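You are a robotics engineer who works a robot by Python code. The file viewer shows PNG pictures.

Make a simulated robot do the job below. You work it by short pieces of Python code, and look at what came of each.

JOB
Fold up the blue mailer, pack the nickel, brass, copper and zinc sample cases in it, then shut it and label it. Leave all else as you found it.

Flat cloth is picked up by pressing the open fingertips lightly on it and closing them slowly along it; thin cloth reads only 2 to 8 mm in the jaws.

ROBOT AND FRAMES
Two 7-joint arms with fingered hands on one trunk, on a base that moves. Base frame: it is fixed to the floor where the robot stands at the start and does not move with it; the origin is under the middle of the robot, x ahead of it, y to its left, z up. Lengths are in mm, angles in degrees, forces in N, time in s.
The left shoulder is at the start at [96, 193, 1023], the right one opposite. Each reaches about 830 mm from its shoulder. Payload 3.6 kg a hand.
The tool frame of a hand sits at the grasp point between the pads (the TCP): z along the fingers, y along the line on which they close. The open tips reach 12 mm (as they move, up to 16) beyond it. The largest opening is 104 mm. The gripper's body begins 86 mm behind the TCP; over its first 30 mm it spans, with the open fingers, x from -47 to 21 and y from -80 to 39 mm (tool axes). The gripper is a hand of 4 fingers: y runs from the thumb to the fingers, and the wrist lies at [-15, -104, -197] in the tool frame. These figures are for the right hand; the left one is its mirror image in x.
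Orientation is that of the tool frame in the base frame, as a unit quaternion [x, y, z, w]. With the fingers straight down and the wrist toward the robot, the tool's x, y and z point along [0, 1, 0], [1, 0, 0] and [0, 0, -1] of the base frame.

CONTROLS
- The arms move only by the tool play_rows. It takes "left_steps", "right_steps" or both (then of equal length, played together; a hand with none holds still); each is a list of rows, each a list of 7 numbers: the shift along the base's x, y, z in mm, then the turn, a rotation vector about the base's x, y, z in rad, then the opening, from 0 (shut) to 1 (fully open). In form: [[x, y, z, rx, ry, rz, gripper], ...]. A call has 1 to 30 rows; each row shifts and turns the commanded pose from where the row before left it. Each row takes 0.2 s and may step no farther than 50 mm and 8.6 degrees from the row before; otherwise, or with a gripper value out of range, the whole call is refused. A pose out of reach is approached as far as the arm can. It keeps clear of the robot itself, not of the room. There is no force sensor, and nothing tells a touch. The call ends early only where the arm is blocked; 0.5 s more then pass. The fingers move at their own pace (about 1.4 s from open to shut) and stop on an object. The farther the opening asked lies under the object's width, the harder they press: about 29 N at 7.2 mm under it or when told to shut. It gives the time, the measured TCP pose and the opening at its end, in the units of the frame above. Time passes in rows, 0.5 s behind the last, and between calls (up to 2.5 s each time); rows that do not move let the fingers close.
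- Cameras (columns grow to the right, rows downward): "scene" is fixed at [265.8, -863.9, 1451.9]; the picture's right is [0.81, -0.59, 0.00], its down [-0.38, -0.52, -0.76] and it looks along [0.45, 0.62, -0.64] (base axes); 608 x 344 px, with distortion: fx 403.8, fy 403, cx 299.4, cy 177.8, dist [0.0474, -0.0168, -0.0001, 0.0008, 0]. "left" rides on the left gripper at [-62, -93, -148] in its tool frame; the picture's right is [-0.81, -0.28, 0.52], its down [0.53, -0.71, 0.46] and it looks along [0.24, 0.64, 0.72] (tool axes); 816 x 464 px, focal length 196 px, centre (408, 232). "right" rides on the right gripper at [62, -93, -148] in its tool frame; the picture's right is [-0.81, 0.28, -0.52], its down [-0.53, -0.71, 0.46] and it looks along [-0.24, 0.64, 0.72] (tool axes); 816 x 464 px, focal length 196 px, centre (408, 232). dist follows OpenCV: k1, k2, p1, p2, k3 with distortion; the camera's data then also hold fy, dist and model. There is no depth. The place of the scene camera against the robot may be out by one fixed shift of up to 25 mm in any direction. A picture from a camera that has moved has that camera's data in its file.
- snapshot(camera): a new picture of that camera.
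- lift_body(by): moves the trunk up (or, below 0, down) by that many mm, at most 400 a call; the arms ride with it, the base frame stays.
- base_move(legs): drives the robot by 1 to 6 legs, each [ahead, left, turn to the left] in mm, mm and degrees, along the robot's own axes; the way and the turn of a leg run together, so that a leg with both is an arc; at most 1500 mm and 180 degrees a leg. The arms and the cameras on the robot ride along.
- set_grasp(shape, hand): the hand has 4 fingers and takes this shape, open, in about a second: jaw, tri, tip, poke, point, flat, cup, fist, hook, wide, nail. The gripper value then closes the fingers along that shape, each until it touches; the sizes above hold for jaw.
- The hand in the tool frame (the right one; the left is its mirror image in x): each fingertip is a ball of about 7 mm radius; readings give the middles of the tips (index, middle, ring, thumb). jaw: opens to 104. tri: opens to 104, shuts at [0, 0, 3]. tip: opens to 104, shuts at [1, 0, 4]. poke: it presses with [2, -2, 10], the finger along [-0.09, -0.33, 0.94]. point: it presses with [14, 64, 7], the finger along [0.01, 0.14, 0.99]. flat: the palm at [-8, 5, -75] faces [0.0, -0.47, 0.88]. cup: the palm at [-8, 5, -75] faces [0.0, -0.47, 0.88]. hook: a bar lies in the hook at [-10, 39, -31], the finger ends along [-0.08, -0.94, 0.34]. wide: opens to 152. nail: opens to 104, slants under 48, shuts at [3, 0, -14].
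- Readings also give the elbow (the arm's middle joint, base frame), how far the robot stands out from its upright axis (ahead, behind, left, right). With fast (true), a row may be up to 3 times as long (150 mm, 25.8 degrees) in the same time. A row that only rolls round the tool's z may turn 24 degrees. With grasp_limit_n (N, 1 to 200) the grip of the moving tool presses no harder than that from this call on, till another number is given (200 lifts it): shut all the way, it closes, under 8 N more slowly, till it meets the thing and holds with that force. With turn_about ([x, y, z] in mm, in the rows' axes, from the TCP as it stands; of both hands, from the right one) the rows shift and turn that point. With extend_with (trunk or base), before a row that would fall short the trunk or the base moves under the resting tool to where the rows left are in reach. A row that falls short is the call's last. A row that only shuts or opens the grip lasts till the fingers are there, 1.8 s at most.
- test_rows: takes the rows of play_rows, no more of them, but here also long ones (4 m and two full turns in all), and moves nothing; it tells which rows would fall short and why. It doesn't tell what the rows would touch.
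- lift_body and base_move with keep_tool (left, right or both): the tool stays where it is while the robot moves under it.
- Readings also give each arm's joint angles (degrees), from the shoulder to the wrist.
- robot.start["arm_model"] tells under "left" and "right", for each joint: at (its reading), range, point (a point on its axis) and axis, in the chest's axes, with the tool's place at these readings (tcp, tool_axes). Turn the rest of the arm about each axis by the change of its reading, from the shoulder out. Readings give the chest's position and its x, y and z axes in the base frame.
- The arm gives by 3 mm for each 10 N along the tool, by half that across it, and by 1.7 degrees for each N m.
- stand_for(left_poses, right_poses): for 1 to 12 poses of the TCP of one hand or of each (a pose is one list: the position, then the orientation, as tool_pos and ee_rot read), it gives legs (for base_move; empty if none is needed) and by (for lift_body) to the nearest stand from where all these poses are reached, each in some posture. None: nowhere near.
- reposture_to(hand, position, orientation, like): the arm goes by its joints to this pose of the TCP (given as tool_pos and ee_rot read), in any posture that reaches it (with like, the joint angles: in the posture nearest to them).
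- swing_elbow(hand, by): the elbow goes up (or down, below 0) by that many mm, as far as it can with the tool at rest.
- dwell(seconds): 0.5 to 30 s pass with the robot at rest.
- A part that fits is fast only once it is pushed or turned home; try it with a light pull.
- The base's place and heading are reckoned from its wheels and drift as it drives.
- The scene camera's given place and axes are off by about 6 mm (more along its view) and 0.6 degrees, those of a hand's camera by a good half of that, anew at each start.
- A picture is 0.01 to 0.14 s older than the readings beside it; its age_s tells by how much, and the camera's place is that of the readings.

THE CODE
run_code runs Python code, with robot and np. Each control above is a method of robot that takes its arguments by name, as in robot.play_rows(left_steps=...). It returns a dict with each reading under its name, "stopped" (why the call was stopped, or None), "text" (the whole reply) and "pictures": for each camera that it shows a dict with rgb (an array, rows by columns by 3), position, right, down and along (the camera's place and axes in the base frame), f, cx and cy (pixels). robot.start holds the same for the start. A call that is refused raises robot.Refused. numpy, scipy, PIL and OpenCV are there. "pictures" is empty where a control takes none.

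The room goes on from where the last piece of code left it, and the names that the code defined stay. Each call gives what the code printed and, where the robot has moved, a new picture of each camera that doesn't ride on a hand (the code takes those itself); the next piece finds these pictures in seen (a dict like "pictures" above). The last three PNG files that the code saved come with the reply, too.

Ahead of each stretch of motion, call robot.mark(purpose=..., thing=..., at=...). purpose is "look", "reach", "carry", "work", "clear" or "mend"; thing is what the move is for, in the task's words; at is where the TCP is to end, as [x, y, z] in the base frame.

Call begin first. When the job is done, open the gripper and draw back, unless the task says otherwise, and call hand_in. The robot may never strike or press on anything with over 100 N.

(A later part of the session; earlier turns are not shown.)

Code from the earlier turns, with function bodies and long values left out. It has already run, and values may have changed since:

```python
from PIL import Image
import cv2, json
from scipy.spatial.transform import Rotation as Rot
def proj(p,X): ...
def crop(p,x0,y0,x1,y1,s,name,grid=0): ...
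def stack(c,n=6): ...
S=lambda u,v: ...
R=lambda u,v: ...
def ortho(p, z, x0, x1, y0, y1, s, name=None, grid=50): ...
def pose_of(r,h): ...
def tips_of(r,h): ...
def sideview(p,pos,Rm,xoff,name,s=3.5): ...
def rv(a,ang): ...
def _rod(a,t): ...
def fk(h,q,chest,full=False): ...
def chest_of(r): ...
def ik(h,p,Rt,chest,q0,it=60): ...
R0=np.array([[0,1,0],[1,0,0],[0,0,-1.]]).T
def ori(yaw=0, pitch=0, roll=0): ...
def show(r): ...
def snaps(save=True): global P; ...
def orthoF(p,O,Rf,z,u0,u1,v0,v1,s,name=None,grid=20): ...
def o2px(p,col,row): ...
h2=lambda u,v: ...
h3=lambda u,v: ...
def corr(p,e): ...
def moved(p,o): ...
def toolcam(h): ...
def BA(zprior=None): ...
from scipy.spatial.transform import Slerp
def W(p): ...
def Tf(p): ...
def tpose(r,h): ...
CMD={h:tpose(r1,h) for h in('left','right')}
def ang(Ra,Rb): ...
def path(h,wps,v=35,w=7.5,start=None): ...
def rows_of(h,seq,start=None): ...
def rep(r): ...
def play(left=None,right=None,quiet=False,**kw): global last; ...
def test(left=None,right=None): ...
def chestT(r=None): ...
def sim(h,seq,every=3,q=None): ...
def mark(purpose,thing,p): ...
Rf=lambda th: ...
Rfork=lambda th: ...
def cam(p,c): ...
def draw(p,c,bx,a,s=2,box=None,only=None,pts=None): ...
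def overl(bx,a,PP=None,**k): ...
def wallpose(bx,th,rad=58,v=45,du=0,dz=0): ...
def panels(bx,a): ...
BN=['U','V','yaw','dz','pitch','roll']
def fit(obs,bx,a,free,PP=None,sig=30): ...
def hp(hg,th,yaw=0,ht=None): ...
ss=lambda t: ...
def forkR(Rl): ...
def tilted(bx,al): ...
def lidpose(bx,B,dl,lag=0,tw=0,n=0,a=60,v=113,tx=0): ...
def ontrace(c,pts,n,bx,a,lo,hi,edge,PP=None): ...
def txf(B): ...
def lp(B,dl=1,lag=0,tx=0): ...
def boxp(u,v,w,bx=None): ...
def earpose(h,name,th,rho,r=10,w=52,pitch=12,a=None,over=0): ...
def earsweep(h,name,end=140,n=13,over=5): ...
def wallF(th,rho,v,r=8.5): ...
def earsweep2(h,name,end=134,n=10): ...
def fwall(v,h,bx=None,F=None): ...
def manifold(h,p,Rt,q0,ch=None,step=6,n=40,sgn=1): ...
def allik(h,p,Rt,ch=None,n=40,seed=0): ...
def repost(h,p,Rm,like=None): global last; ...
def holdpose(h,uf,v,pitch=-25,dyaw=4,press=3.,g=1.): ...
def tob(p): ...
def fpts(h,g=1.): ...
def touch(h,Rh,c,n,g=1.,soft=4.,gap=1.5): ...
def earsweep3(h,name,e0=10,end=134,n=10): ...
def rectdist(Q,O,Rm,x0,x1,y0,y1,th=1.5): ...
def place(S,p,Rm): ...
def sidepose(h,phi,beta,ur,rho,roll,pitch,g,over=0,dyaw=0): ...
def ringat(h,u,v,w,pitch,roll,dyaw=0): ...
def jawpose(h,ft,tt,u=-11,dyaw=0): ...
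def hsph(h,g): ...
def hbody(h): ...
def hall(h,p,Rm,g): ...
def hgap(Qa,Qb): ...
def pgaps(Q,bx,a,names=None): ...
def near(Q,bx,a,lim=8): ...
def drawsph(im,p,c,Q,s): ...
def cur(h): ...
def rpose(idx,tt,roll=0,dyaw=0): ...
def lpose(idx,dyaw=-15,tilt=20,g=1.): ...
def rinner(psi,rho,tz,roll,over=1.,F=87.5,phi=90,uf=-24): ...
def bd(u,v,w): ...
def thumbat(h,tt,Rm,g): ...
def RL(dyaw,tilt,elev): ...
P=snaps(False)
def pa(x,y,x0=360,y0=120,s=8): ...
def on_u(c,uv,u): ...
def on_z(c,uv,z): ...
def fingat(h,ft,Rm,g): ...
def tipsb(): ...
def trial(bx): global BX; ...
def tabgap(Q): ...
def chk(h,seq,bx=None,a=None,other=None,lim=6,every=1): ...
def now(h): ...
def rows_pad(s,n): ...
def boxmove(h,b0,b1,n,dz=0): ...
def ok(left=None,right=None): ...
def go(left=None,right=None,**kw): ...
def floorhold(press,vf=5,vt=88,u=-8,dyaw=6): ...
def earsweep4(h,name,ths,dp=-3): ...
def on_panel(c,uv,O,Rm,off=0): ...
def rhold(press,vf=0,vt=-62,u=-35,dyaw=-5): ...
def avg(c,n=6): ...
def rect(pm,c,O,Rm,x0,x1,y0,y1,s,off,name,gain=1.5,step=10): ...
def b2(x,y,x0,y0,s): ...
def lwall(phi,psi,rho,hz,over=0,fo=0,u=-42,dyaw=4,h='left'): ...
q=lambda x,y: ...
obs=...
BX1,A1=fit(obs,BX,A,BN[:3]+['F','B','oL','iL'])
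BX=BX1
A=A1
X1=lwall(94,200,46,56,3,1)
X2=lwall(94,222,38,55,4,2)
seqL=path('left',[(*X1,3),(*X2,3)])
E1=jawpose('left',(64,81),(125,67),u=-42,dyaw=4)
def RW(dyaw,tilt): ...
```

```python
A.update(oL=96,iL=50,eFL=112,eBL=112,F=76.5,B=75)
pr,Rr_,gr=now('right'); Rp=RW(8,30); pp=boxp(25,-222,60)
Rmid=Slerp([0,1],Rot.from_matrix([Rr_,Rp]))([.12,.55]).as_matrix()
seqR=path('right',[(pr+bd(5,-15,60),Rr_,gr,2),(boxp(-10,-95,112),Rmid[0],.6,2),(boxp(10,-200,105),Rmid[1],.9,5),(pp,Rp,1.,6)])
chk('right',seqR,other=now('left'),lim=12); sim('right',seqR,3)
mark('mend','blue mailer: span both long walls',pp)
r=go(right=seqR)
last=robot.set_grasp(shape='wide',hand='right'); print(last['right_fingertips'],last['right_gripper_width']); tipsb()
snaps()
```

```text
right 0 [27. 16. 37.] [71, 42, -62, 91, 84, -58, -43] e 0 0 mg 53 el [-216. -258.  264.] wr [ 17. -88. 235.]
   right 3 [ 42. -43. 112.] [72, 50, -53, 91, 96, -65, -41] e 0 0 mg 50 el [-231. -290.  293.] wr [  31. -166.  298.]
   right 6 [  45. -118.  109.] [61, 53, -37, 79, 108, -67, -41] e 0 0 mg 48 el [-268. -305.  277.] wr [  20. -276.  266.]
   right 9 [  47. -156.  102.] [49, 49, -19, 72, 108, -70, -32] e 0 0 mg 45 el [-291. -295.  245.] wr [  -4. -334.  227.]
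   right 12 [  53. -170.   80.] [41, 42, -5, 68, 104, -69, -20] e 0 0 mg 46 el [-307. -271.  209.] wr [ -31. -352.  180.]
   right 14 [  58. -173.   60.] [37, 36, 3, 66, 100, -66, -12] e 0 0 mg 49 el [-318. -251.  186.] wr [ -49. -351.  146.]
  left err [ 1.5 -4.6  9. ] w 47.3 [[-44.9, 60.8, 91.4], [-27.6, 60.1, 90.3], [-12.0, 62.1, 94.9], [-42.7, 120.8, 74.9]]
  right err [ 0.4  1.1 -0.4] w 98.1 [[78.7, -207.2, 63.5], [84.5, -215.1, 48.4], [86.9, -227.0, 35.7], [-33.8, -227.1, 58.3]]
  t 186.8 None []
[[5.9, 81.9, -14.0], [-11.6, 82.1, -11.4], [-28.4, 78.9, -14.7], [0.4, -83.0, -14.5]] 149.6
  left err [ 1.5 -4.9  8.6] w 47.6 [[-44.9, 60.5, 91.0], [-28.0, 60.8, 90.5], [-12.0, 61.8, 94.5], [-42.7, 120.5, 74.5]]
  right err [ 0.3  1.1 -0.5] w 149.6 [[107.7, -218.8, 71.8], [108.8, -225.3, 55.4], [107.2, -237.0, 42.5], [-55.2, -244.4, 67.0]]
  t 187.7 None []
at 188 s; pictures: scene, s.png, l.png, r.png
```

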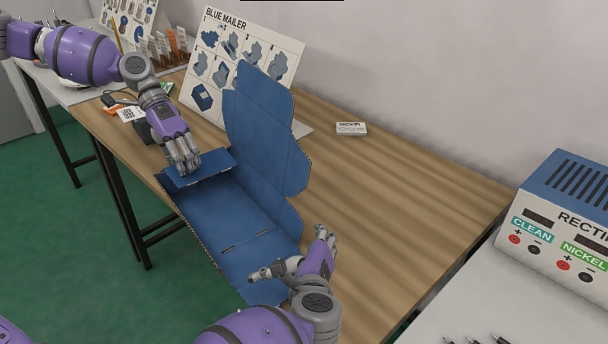

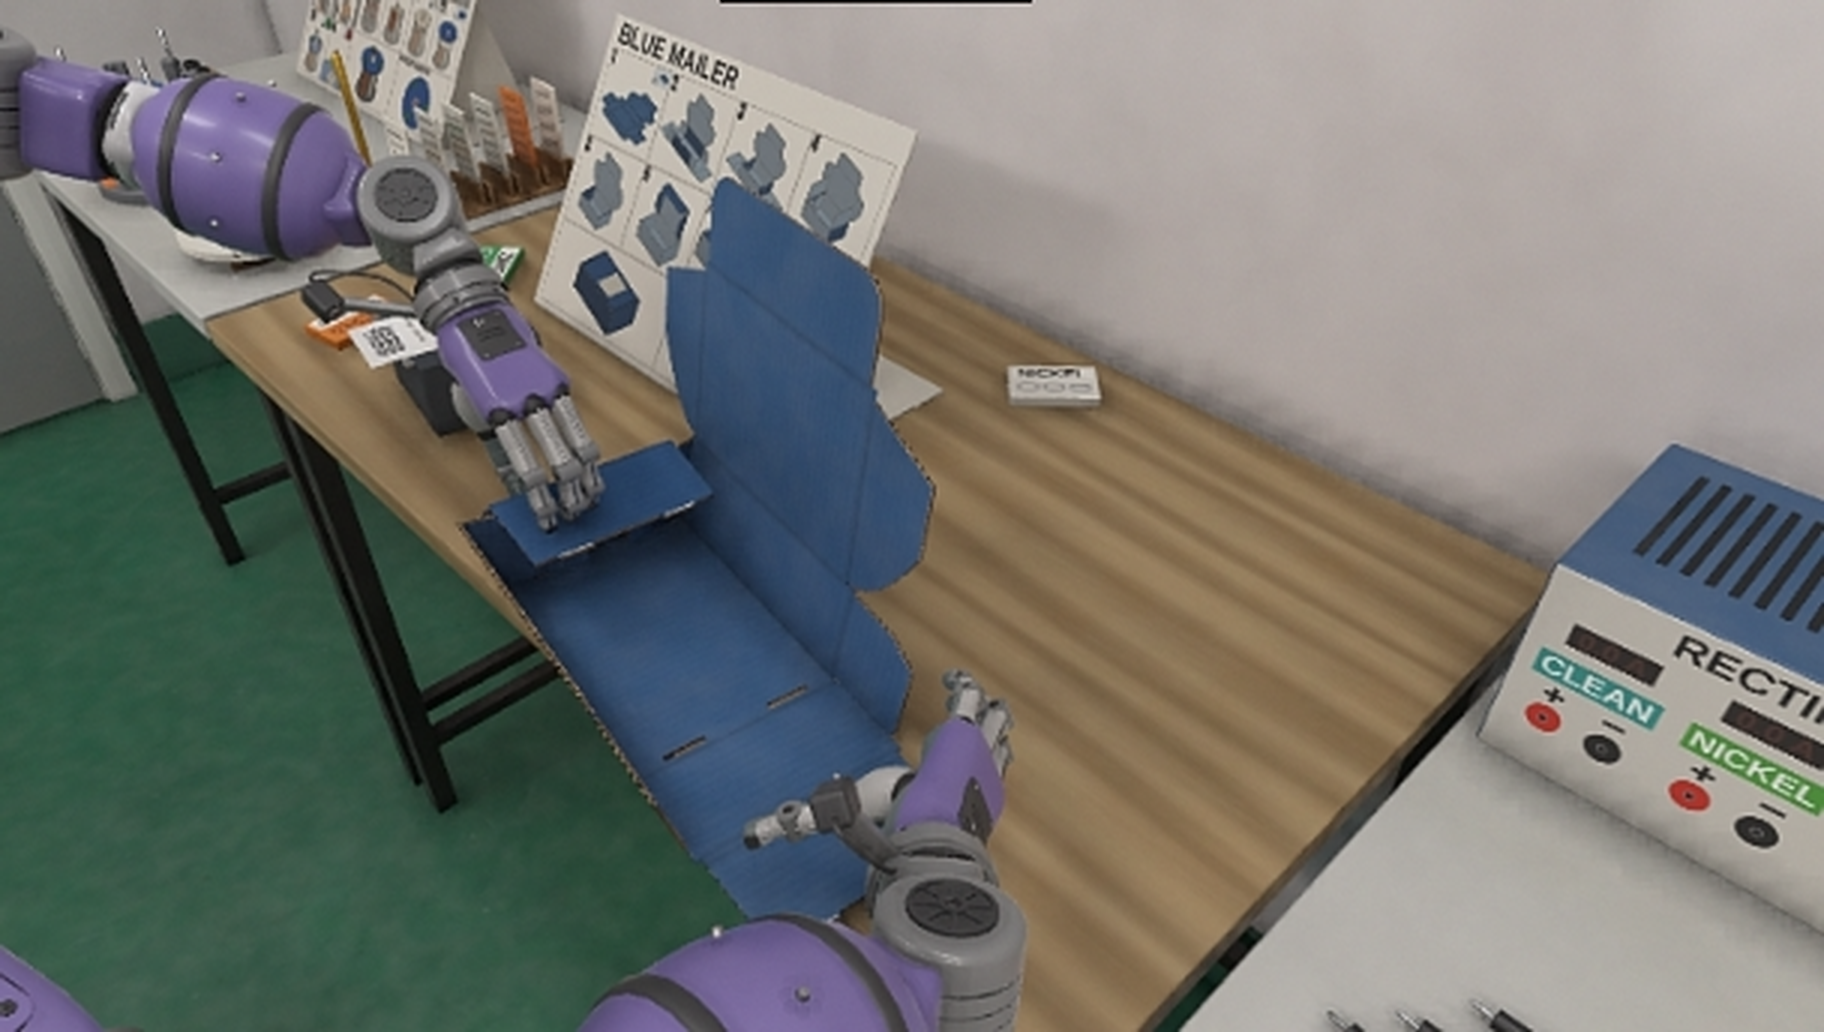

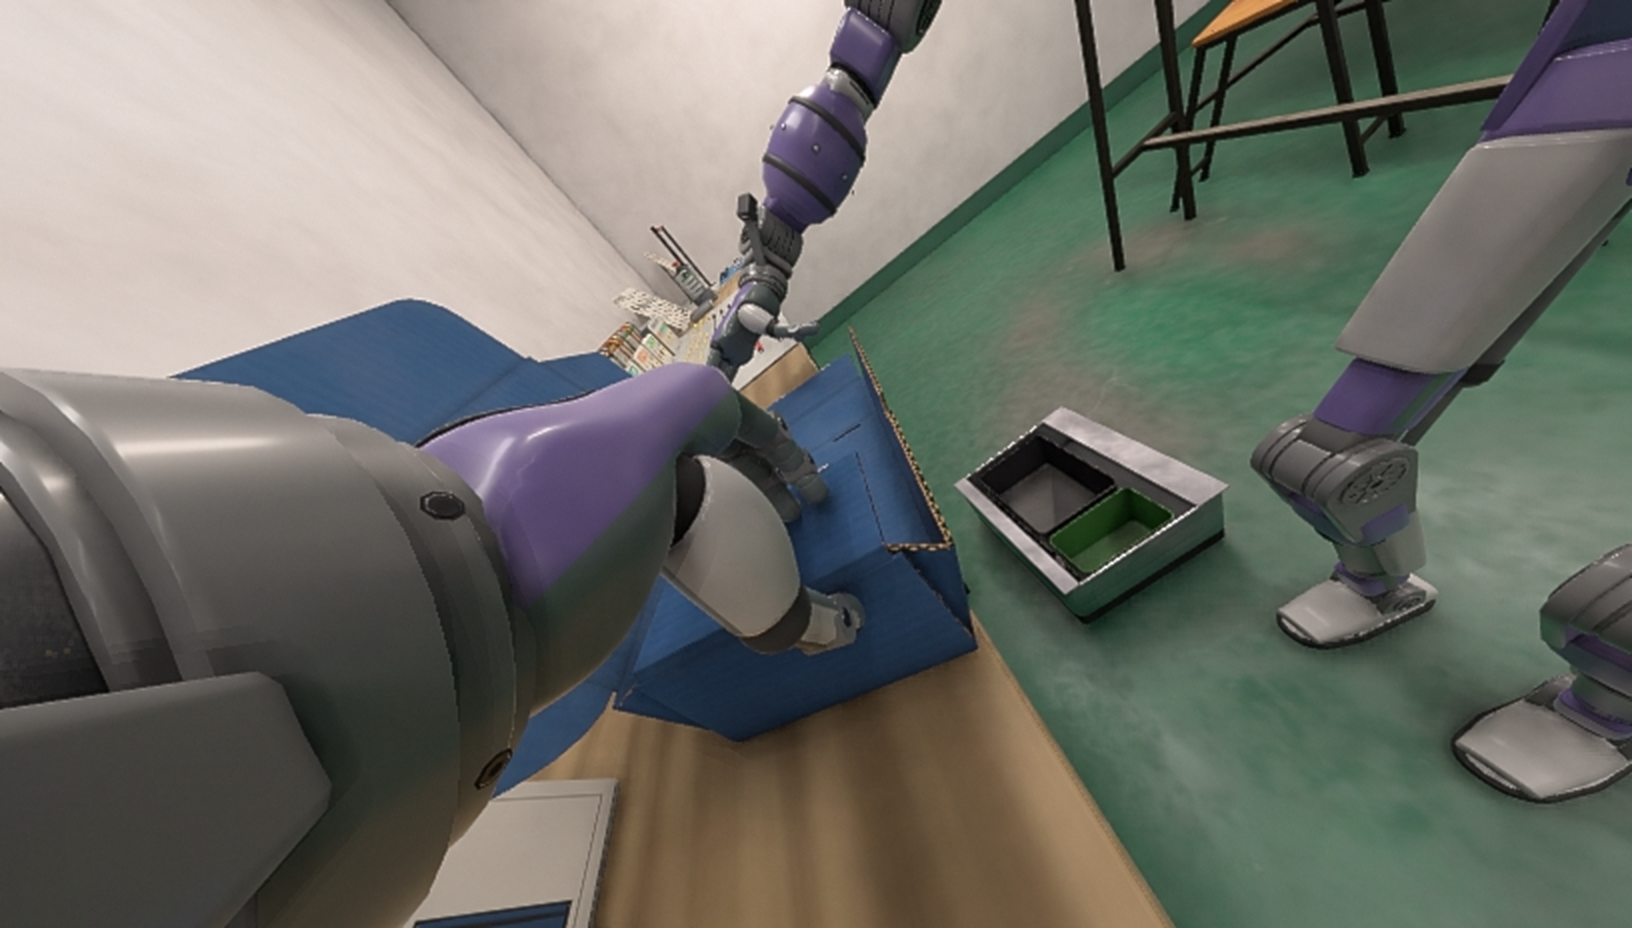

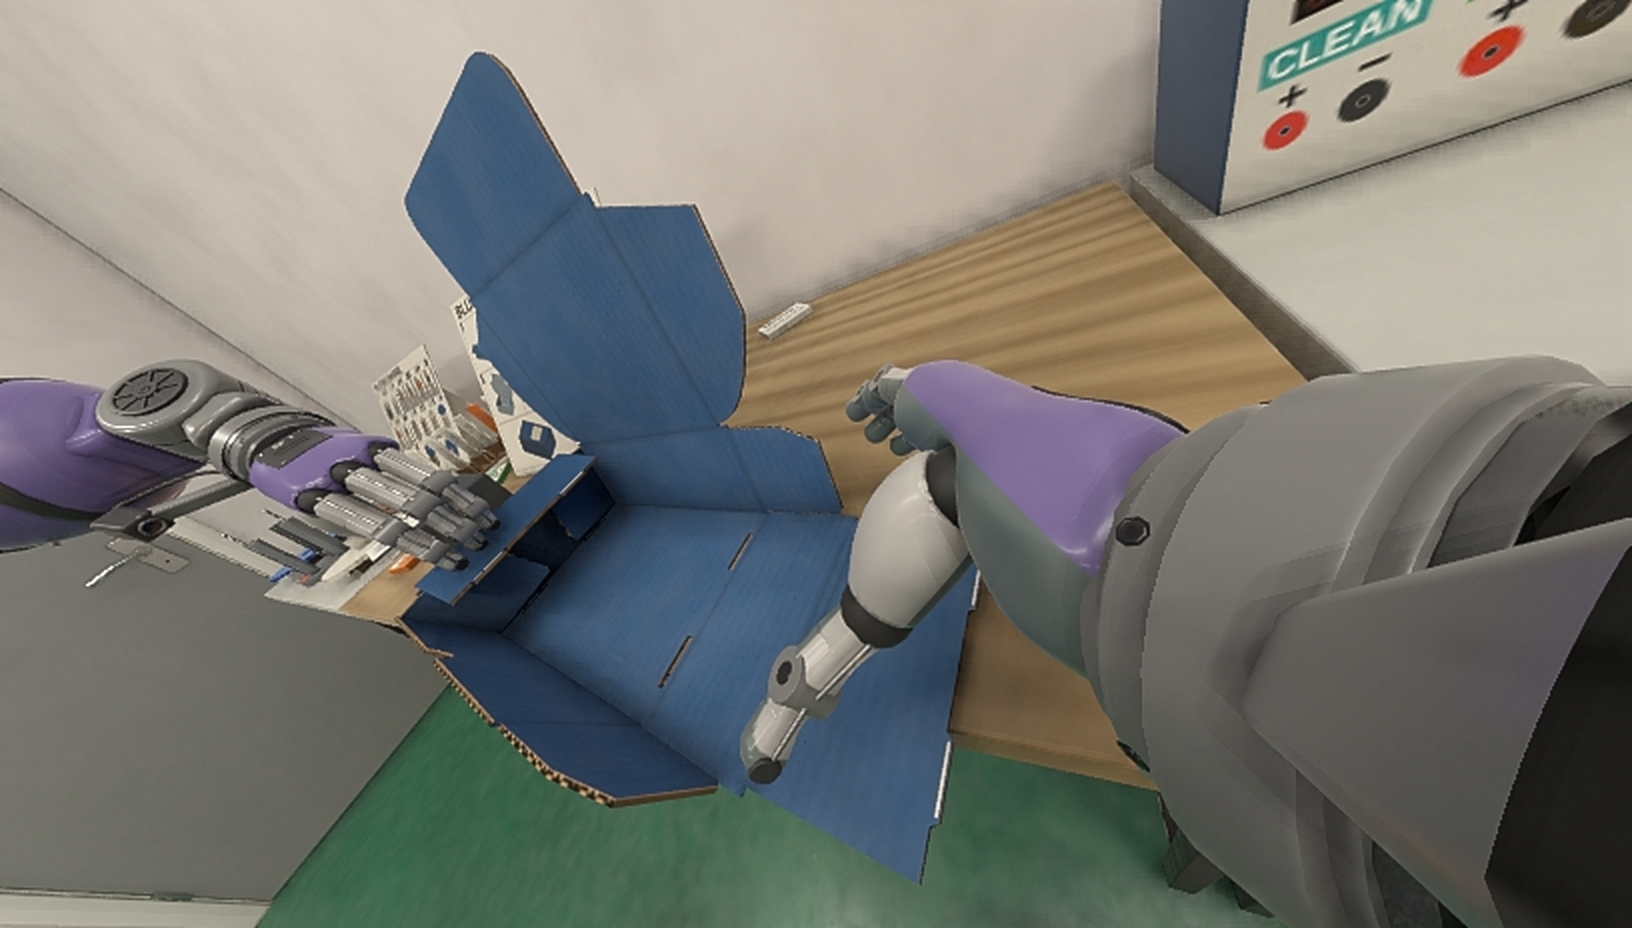

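```python
obs=[('right','eFR',3,(612,803)),('right','eFR',2,(717,789)),('right','eBR',3,(818,440)),('right','eBR',2,(841,511)),('right','base',(-40.2,-111.3),(675,661)),('right','base',(40.2,-111.3),(741,551)),('right','iR',1,(920,883)),
('right','F',2,(400,620)),('right','iL',1,(452,603)),('right','iL',2,(597,458)),('right','iL',0,(418,585)),('right','wR',5,(696,206)),('right','lid',3,(587,194)),
('scene','iL',1,(535,565)),('scene','iL',2,(712,494)),('scene','F',2,(461,523)),('scene','base',(-40.2,-111.3),(685,748)),('scene','base',(40.2,-111.3),(787,696)),('left','base',2,(742,740)),('left','base',1,(977,648)),('left','oL',1,(903,558))]
BX,A=fit(obs,BX,A,BN[:3]+['F','B','lid','oL','iL'])
def wsph():
    out=[]; K=np.array([28,-83.]); Pi=np.array([70,-66.]); Di=np.array([84,-36.])
    for x,T in((6,(82,-14)),(-11.5,(82,-11.5)),(-28.4,(79,-14.7))):
        T=np.array(T,float)
        for a_,b_,r0,r1 in((K,Pi,10,9),(Pi,Di,9,8),(Di,T,8,7)):
            for t in np.linspace(0,1,6): q=a_+(b_-a_)*t; out.append([x,q[0],q[1],r0+(r1-r0)*t])
    nf=len(out); Tb=np.array([-14,-92.]); Ti=np.array([-68,-31.]); Tt=np.array([-83,-14.5])
    for t in np.linspace(0,1,10): q=Tb+(Ti-Tb)*t; out.append([7*(1-t),q[0],q[1],np.interp(t,[0,.4,.6,.7,1],[15,15,11,8.5,8.5])])
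    for t in np.linspace(.25,1,4): q=Ti+(Tt-Ti)*t; out.append([0,q[0],q[1],7.3])
    return np.array(out),nf
WS,wnf=wsph(); Q=place(WS,*tpose(last,'right'))
for c,s in(('scene',3),('right',2),('left',2)):
    im=cv2.resize(P[c]['rgb'],None,fx=s,fy=s,interpolation=cv2.INTER_CUBIC); Cc=cam(P[c],c); uv=proj(Cc,Q[:,:3])
    for (x,y),qq in zip(uv,Q): cv2.circle(im,(int((x+.5)*s),int((y+.5)*s)),max(1,int(qq[3]*Cc['f']*s/((qq[:3]-Cc['position'])@Cc['along']))),(255,255,0),1)
    if c=='scene': im=cv2.resize(im[600:950,680:1100],None,fx=3,fy=3)
    if c=='left': im=cv2.resize(im[240:440,650:900],None,fx=4,fy=4)
    Image.fromarray(im).save(c[0]+'.png')
```

```text
fit [69.0, 49.5, -8.5, 1.5, 0.0, 0.0] {'F': 74.6, 'B': 73.5, 'lid': 7.5, 'oL': 92.5, 'wL': 0, 'eBL': 112, 'eFL': 112, 'sL': 44, 'iL': 48.6} res [0.7, 0.7, 0.5, 1.0, 0.3, 0.5, 0.7, 3.8, 0.7, 0.3, 2.3, 0.4, 0.3, 0.2, 0.3, 1.9, 0.3, 0.3, 4.2, 1.0, 1.8]
at 188 s; pictures: s.png, r.png, l.png
```

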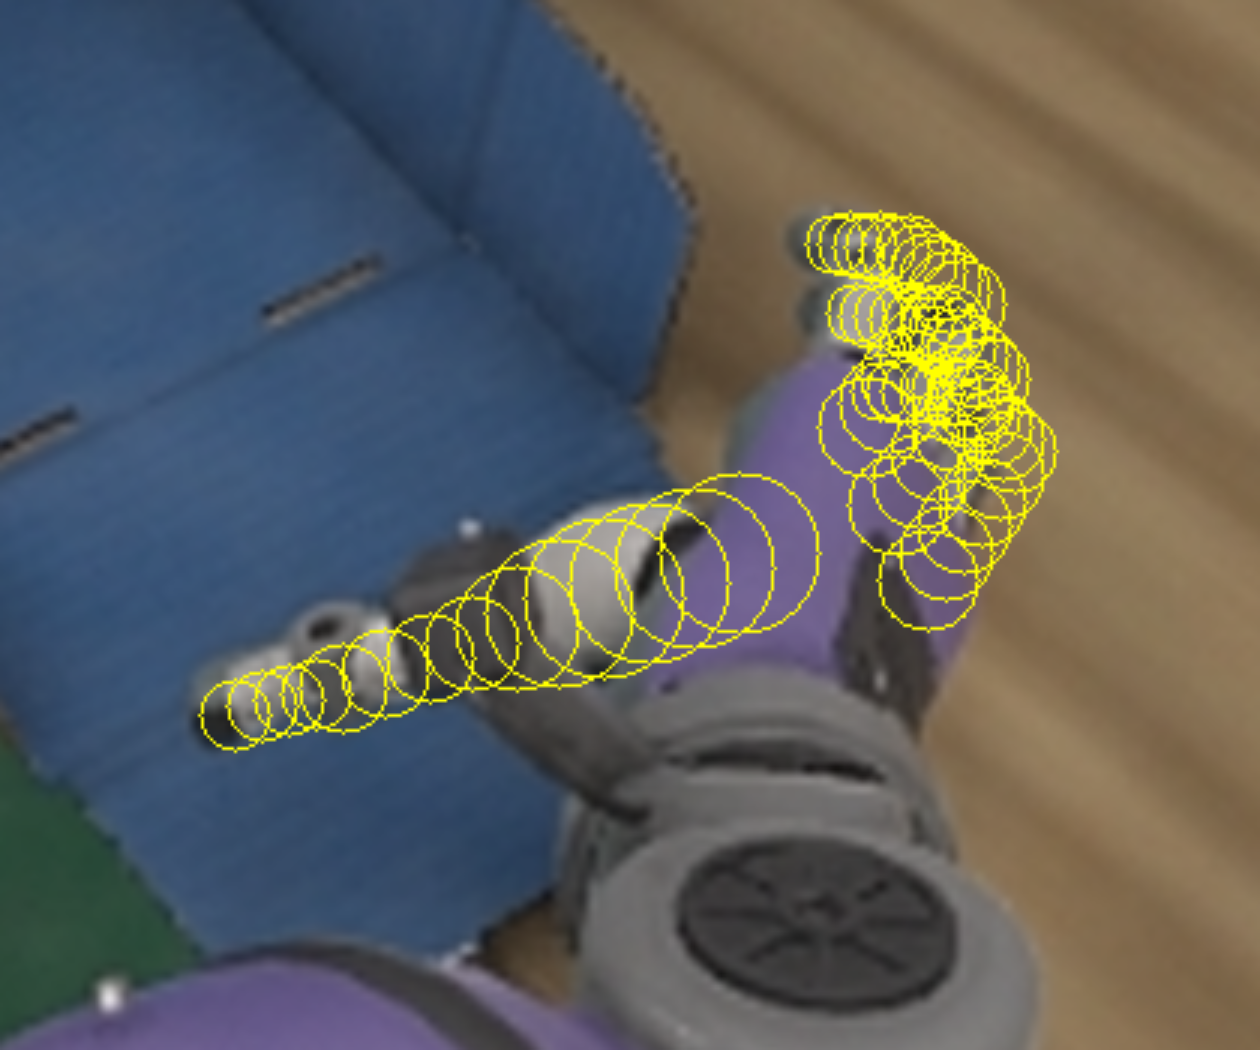

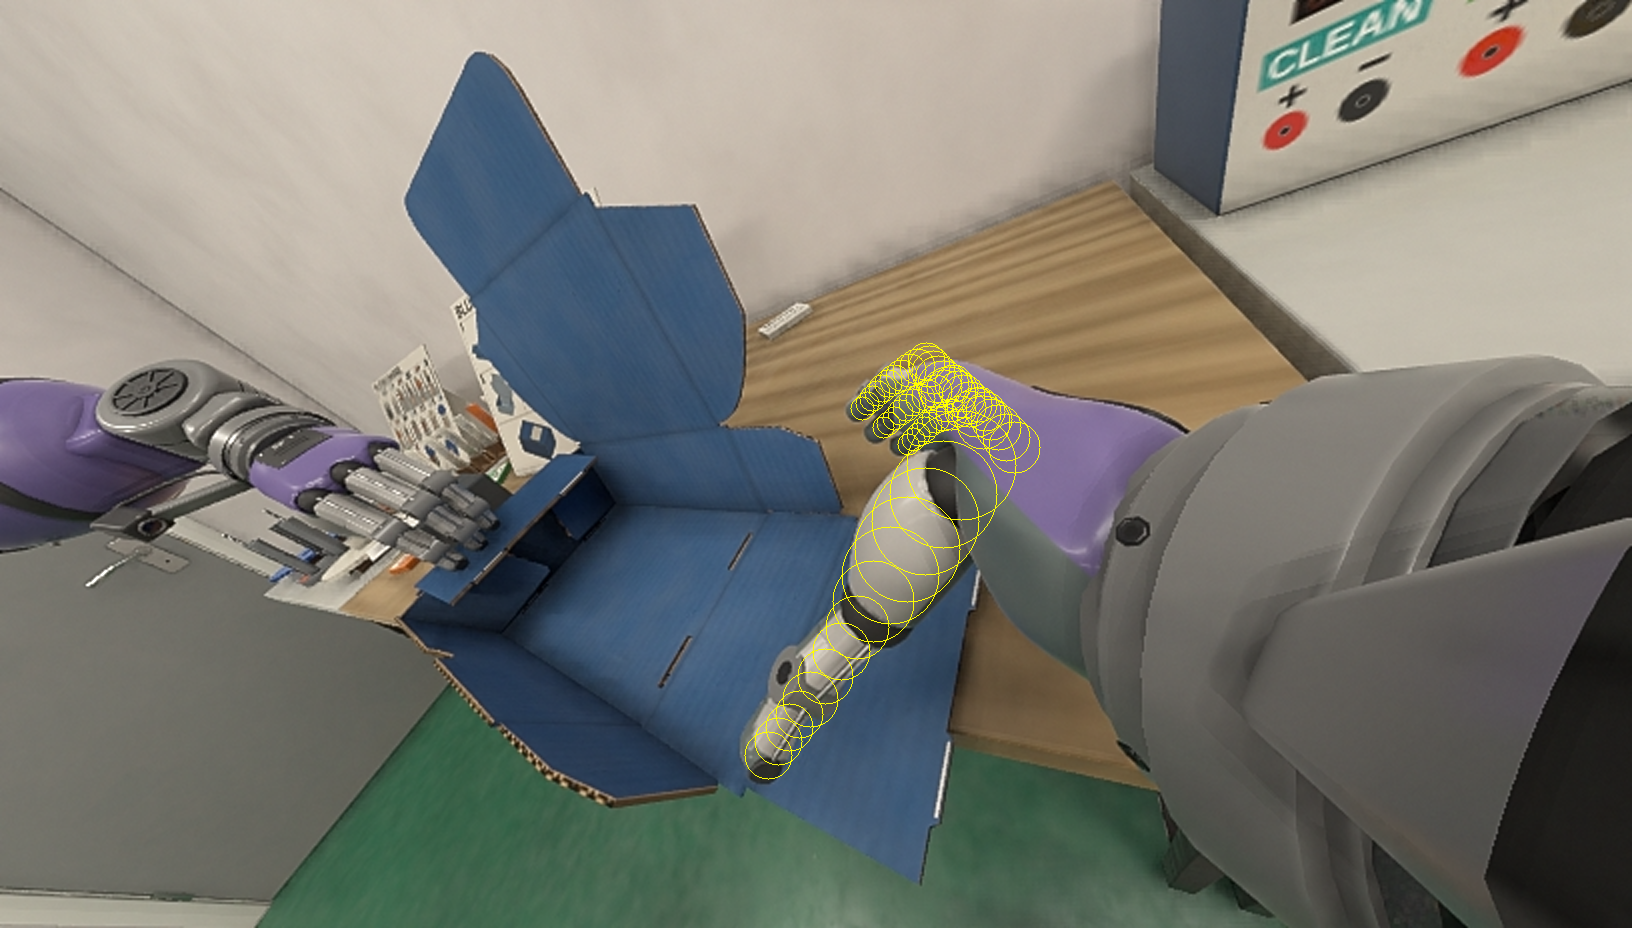

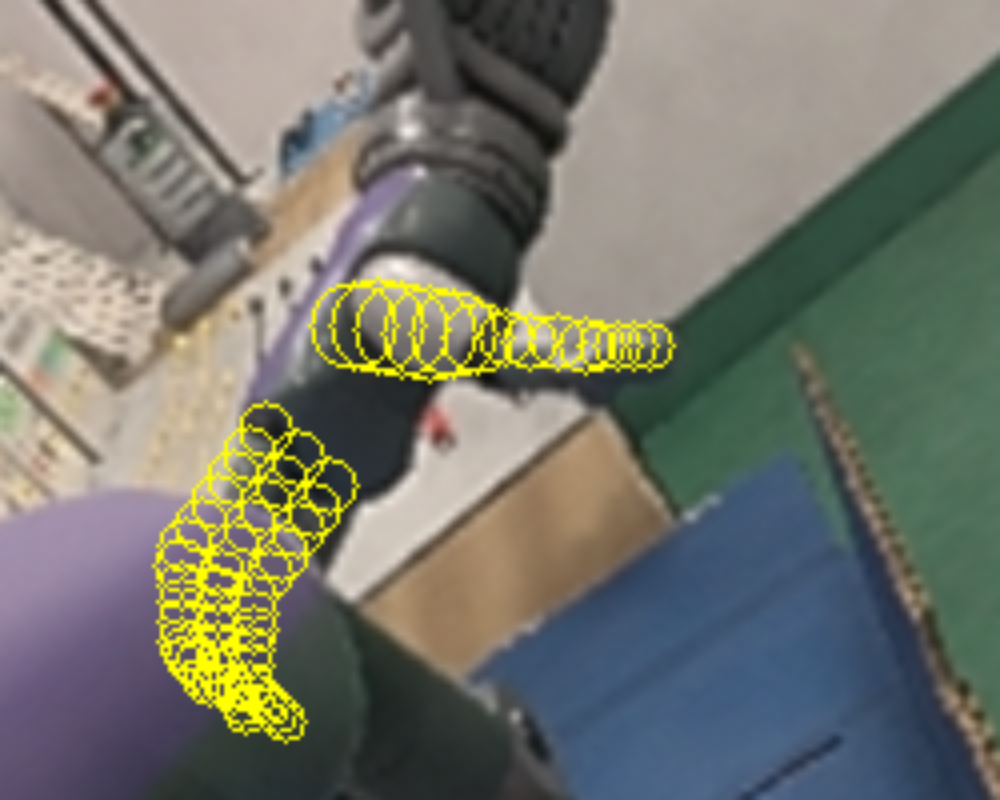

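```python
def wpose(ix,th,z=50,tilt=30):
    """wide hand: index tip near (u,v)=ix, thumb tip near th, thumb height z"""
    d=np.array(ix,float)-th; c=(np.array(ix,float)+th)/2; dist=np.hypot(*d); g=min(1,(dist-14)/151); tz=np.interp(dist,[119,140,165],[3,-3,-14])
    Rm=RW(np.degrees(np.arctan2(d[1]-3,d[0])),tilt); return boxp(c[0],c[1],z)-Rm@[0,0,tz],Rm,g
K1=wpose((106,-166),(-54,-207)); K2=wpose((46,-156),(-113,-200)); K3=wpose((46,-150),(-118,-168)); K4=wpose((76,-148),(-89,-156)); K5=wpose((82,-137),(-83,-140)); K6=wpose((63,-136),(-63,-139))
seqR=path('right',[(*K1,3),(*K2,3),(*K3,2),(*K4,2),(*K5,2)])
aa=dict(A,eFR=0,eBR=0)
for i,s in enumerate(seqR):
    Q=place(np.vstack([WS,hbody('right')]),s[0],s[1]); out=[]
    for e in('eFR','eBR'):
        if e=='eFR' and i<8: continue
        g_=[pgaps(Q,BX,dict(aa,**{e:t}),[e])[e] for t in range(0,100,3)]; bad=[t for t,x in zip(range(0,100,3),g_) if x<0]
        aa[e]=max(bad)+3 if bad else 0; out.append((e,bad[:1],bad[-1:]))
    print(i,out,near(Q,BX,aa,8),'tab',round(tabgap(Q)))
sim('right',seqR+[K6],3); print(ok(right=seqR+[K6]),K6[2])
```

```text
0 [('eBR', [], [])] {} tab 27
1 [('eBR', [], [])] {'eBR': 4.7} tab 21
2 [('eBR', [], [])] {'eBR': 3.8} tab 18
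3 [('eBR', [0], [12])] {'eBR': 0.5} tab 18
4 [('eBR', [6], [42])] {'eBR': 1.5} tab 18
5 [('eBR', [18], [54])] {'eBR': 0.5} tab 18
6 [('eBR', [21], [60])] {'eFR': 0.1, 'eBR': 2.8} tab 18
7 [('eBR', [21], [60])] {'eFR': -6.2, 'eBR': 1.4} tab 18
8 [('eFR', [0], [21]), ('eBR', [12], [54])] {'eFR': 0.9, 'eBR': 2.1} tab 18
9 [('eFR', [0], [33]), ('eBR', [0], [39])] {'eFR': 1.5, 'eBR': 0.9} tab 18
10 [('eFR', [0], [39]), ('eBR', [0], [36])] {'eFR': 0.9, 'eBR': 0.1} tab 18
11 [('eFR', [0], [48]), ('eBR', [0], [45])] {'eFR': 3.0, 'eBR': 0.2} tab 18
   right 0 [  64. -154.   52.] [43, 47, -23, 65, 123, -53, -19] e 0 0 mg 41 el [-309. -286.  223.] wr [ -37. -335.  137.]
   right 3 [  51. -120.   43.] [38, 36, -6, 68, 103, -63, -14] e 0 0 mg 52 el [-314. -244.  184.] wr [ -37. -307.  129.]
   right 6 [  9. -99.  43.] [24, 32, 3, 85, 95, -59, -6] e 0 0 mg 55 el [-375. -232.  160.] wr [ -91. -279.  129.]
   right 9 [ 42. -88.  43.] [25, 28, 3, 87, 86, -52, 2] e 0 0 mg 51 el [-369. -212.  149.] wr [ -83. -253.  129.]
   right 12 [ 49. -87.  50.] [25, 28, 3, 89, 84, -51, 5] e 0 0 mg 51 el [-368. -210.  148.] wr [ -81. -248.  136.]
True 0.7419583392423843
at 188 s; pictures: scene
```

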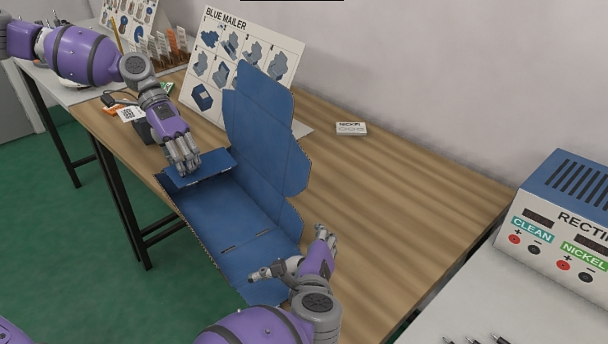

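```python
K3=wpose((44,-152),(-120,-176)); K3b=wpose((66,-150),(-98,-168)); K4=wpose((78,-143),(-87,-152))
seqR=path('right',[(*K1,3),(*K2,3),(*K3,2),(*K3b,2),(*K4,1),(*K5,2)])
mark('mend','blue mailer: hold both long walls upright by the right ears',K5[0])
r=go(right=seqR)
snaps()
```

```text
left err [ 2.5 -3.3  9.1] w 47.3 [[-46.2, 62.2, 91.4], [-28.8, 62.6, 90.4], [-13.3, 63.6, 94.9], [-44.1, 122.2, 75.1]]
  right err [-0.6 -0.2  0.6] w 151.0 [[80.7, -136.0, 55.9], [82.5, -143.0, 41.5], [81.8, -154.8, 28.5], [-85.1, -139.2, 50.5]]
  t 190.8 None []
at 191 s; pictures: scene, s.png, l.png, r.png
```

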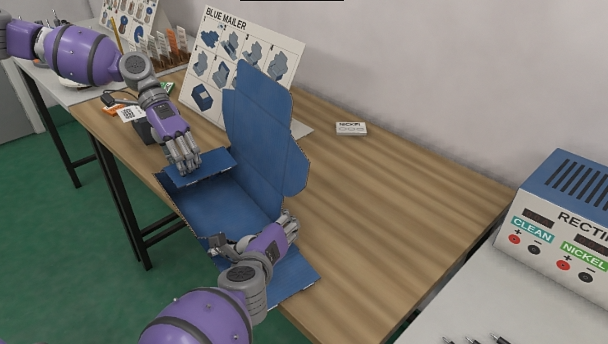

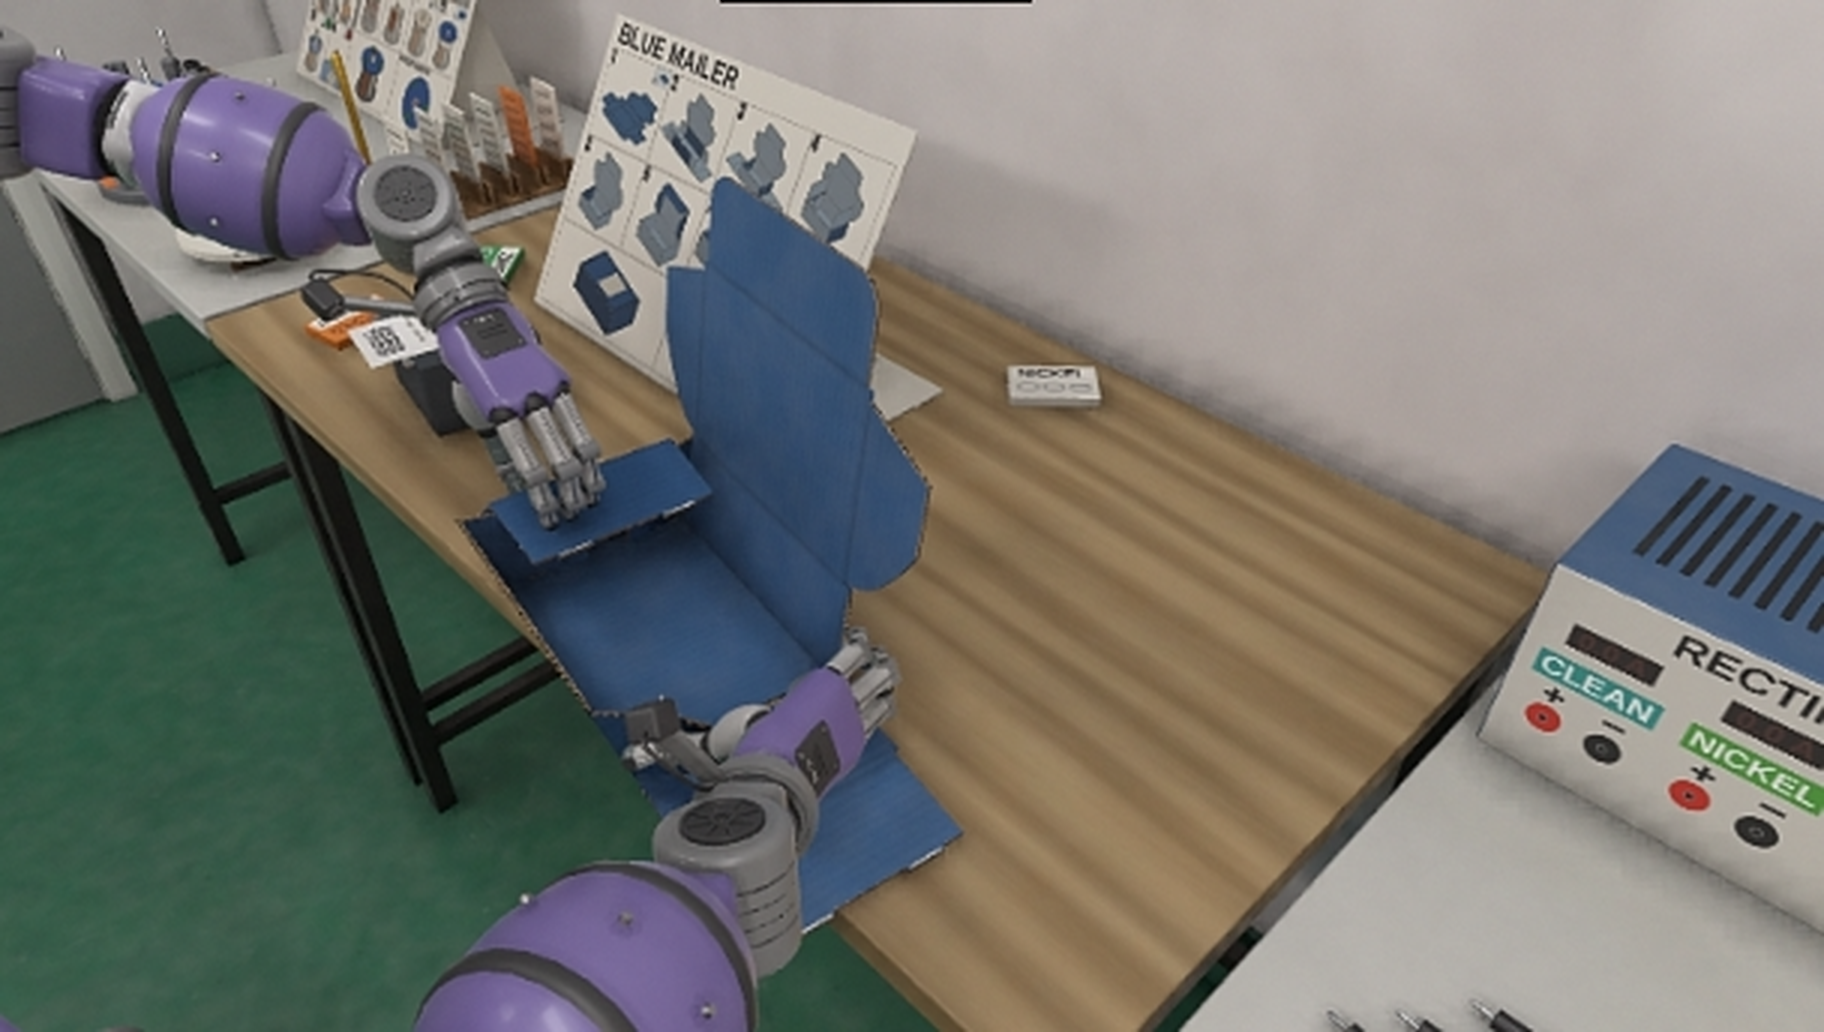

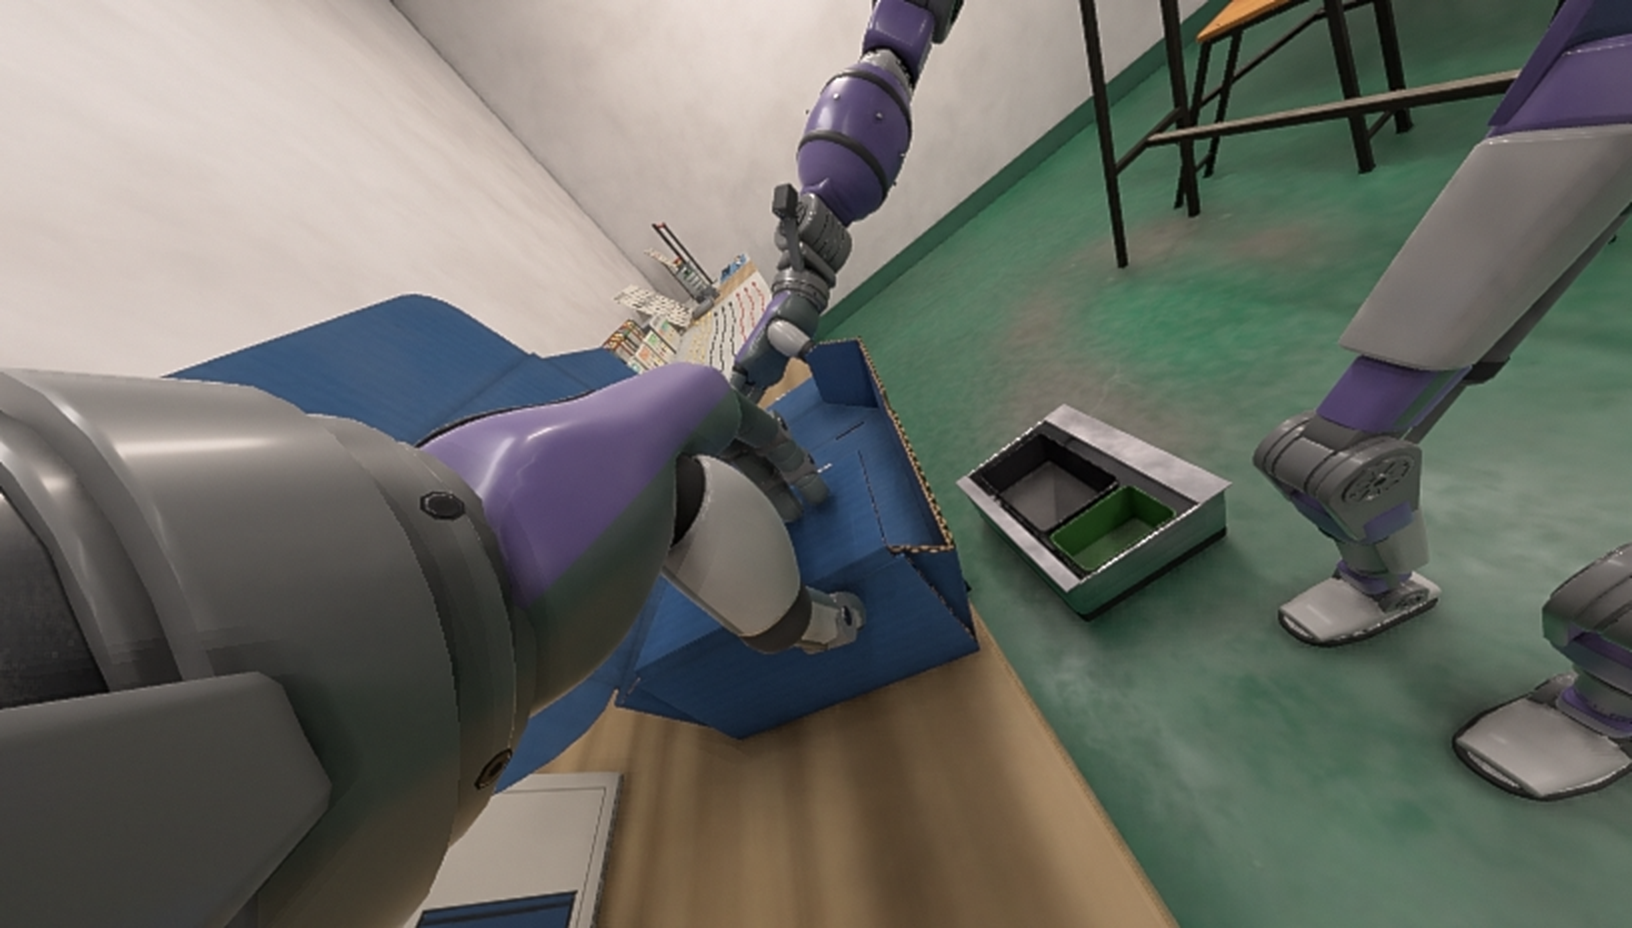

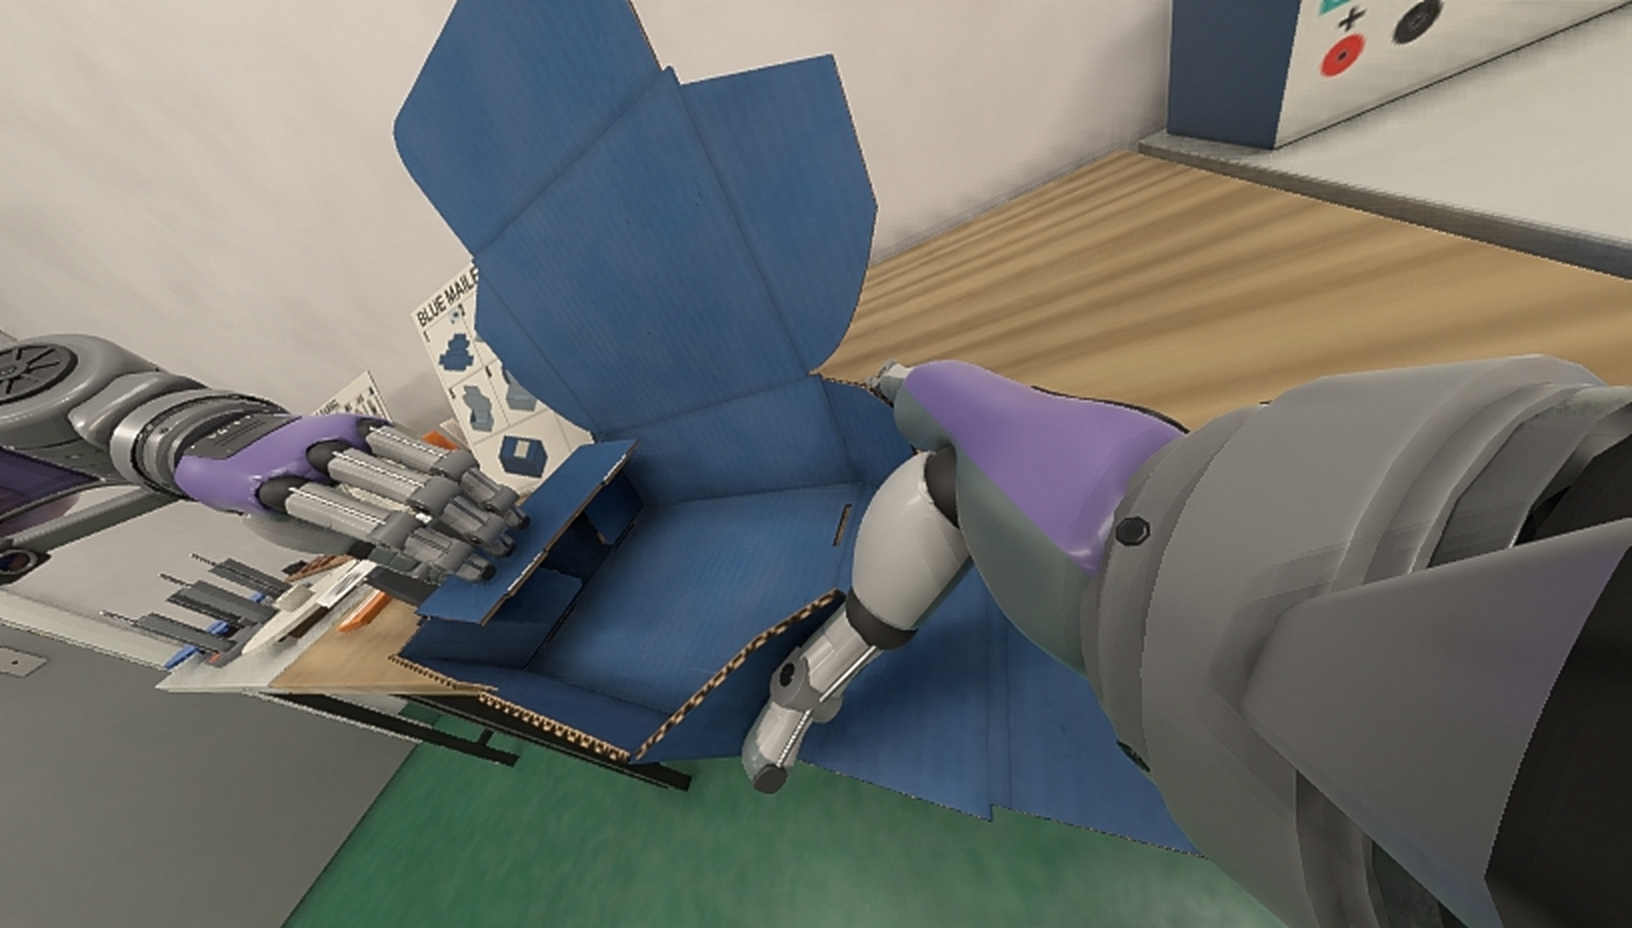

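```python
K6=wpose((64,-135),(-64,-138))
E2=jawpose('left',(66,93),(124,70),u=-42,dyaw=4)
seqR=path('right',[(*K6,4)]); seqL=path('left',[(*now('left'),2),(*E2,3)])
r=go(left=seqL,right=seqR); print(last['right_fingertips'])
snaps()
```

```text
left err [ 0.5  0.7 -0.1] w 47.6 [[-45.7, 68.0, 93.3], [-28.3, 68.3, 92.3], [-12.9, 69.9, 96.7], [-43.8, 125.5, 69.5]]
  right err [-0.2  0.2  0.5] w 146.5 [[76.6, -142.9, 61.1], [78.8, -151.4, 46.7], [75.0, -159.7, 33.3], [-77.1, -145.9, 54.3]]
  t 193.1 None []
[[5.7, 76.9, -10.3], [-11.0, 79.0, -10.5], [-26.7, 75.2, -11.0], [-1.3, -76.9, -10.0]]
at 193 s; pictures: scene, s.png, l.png, r.png
```

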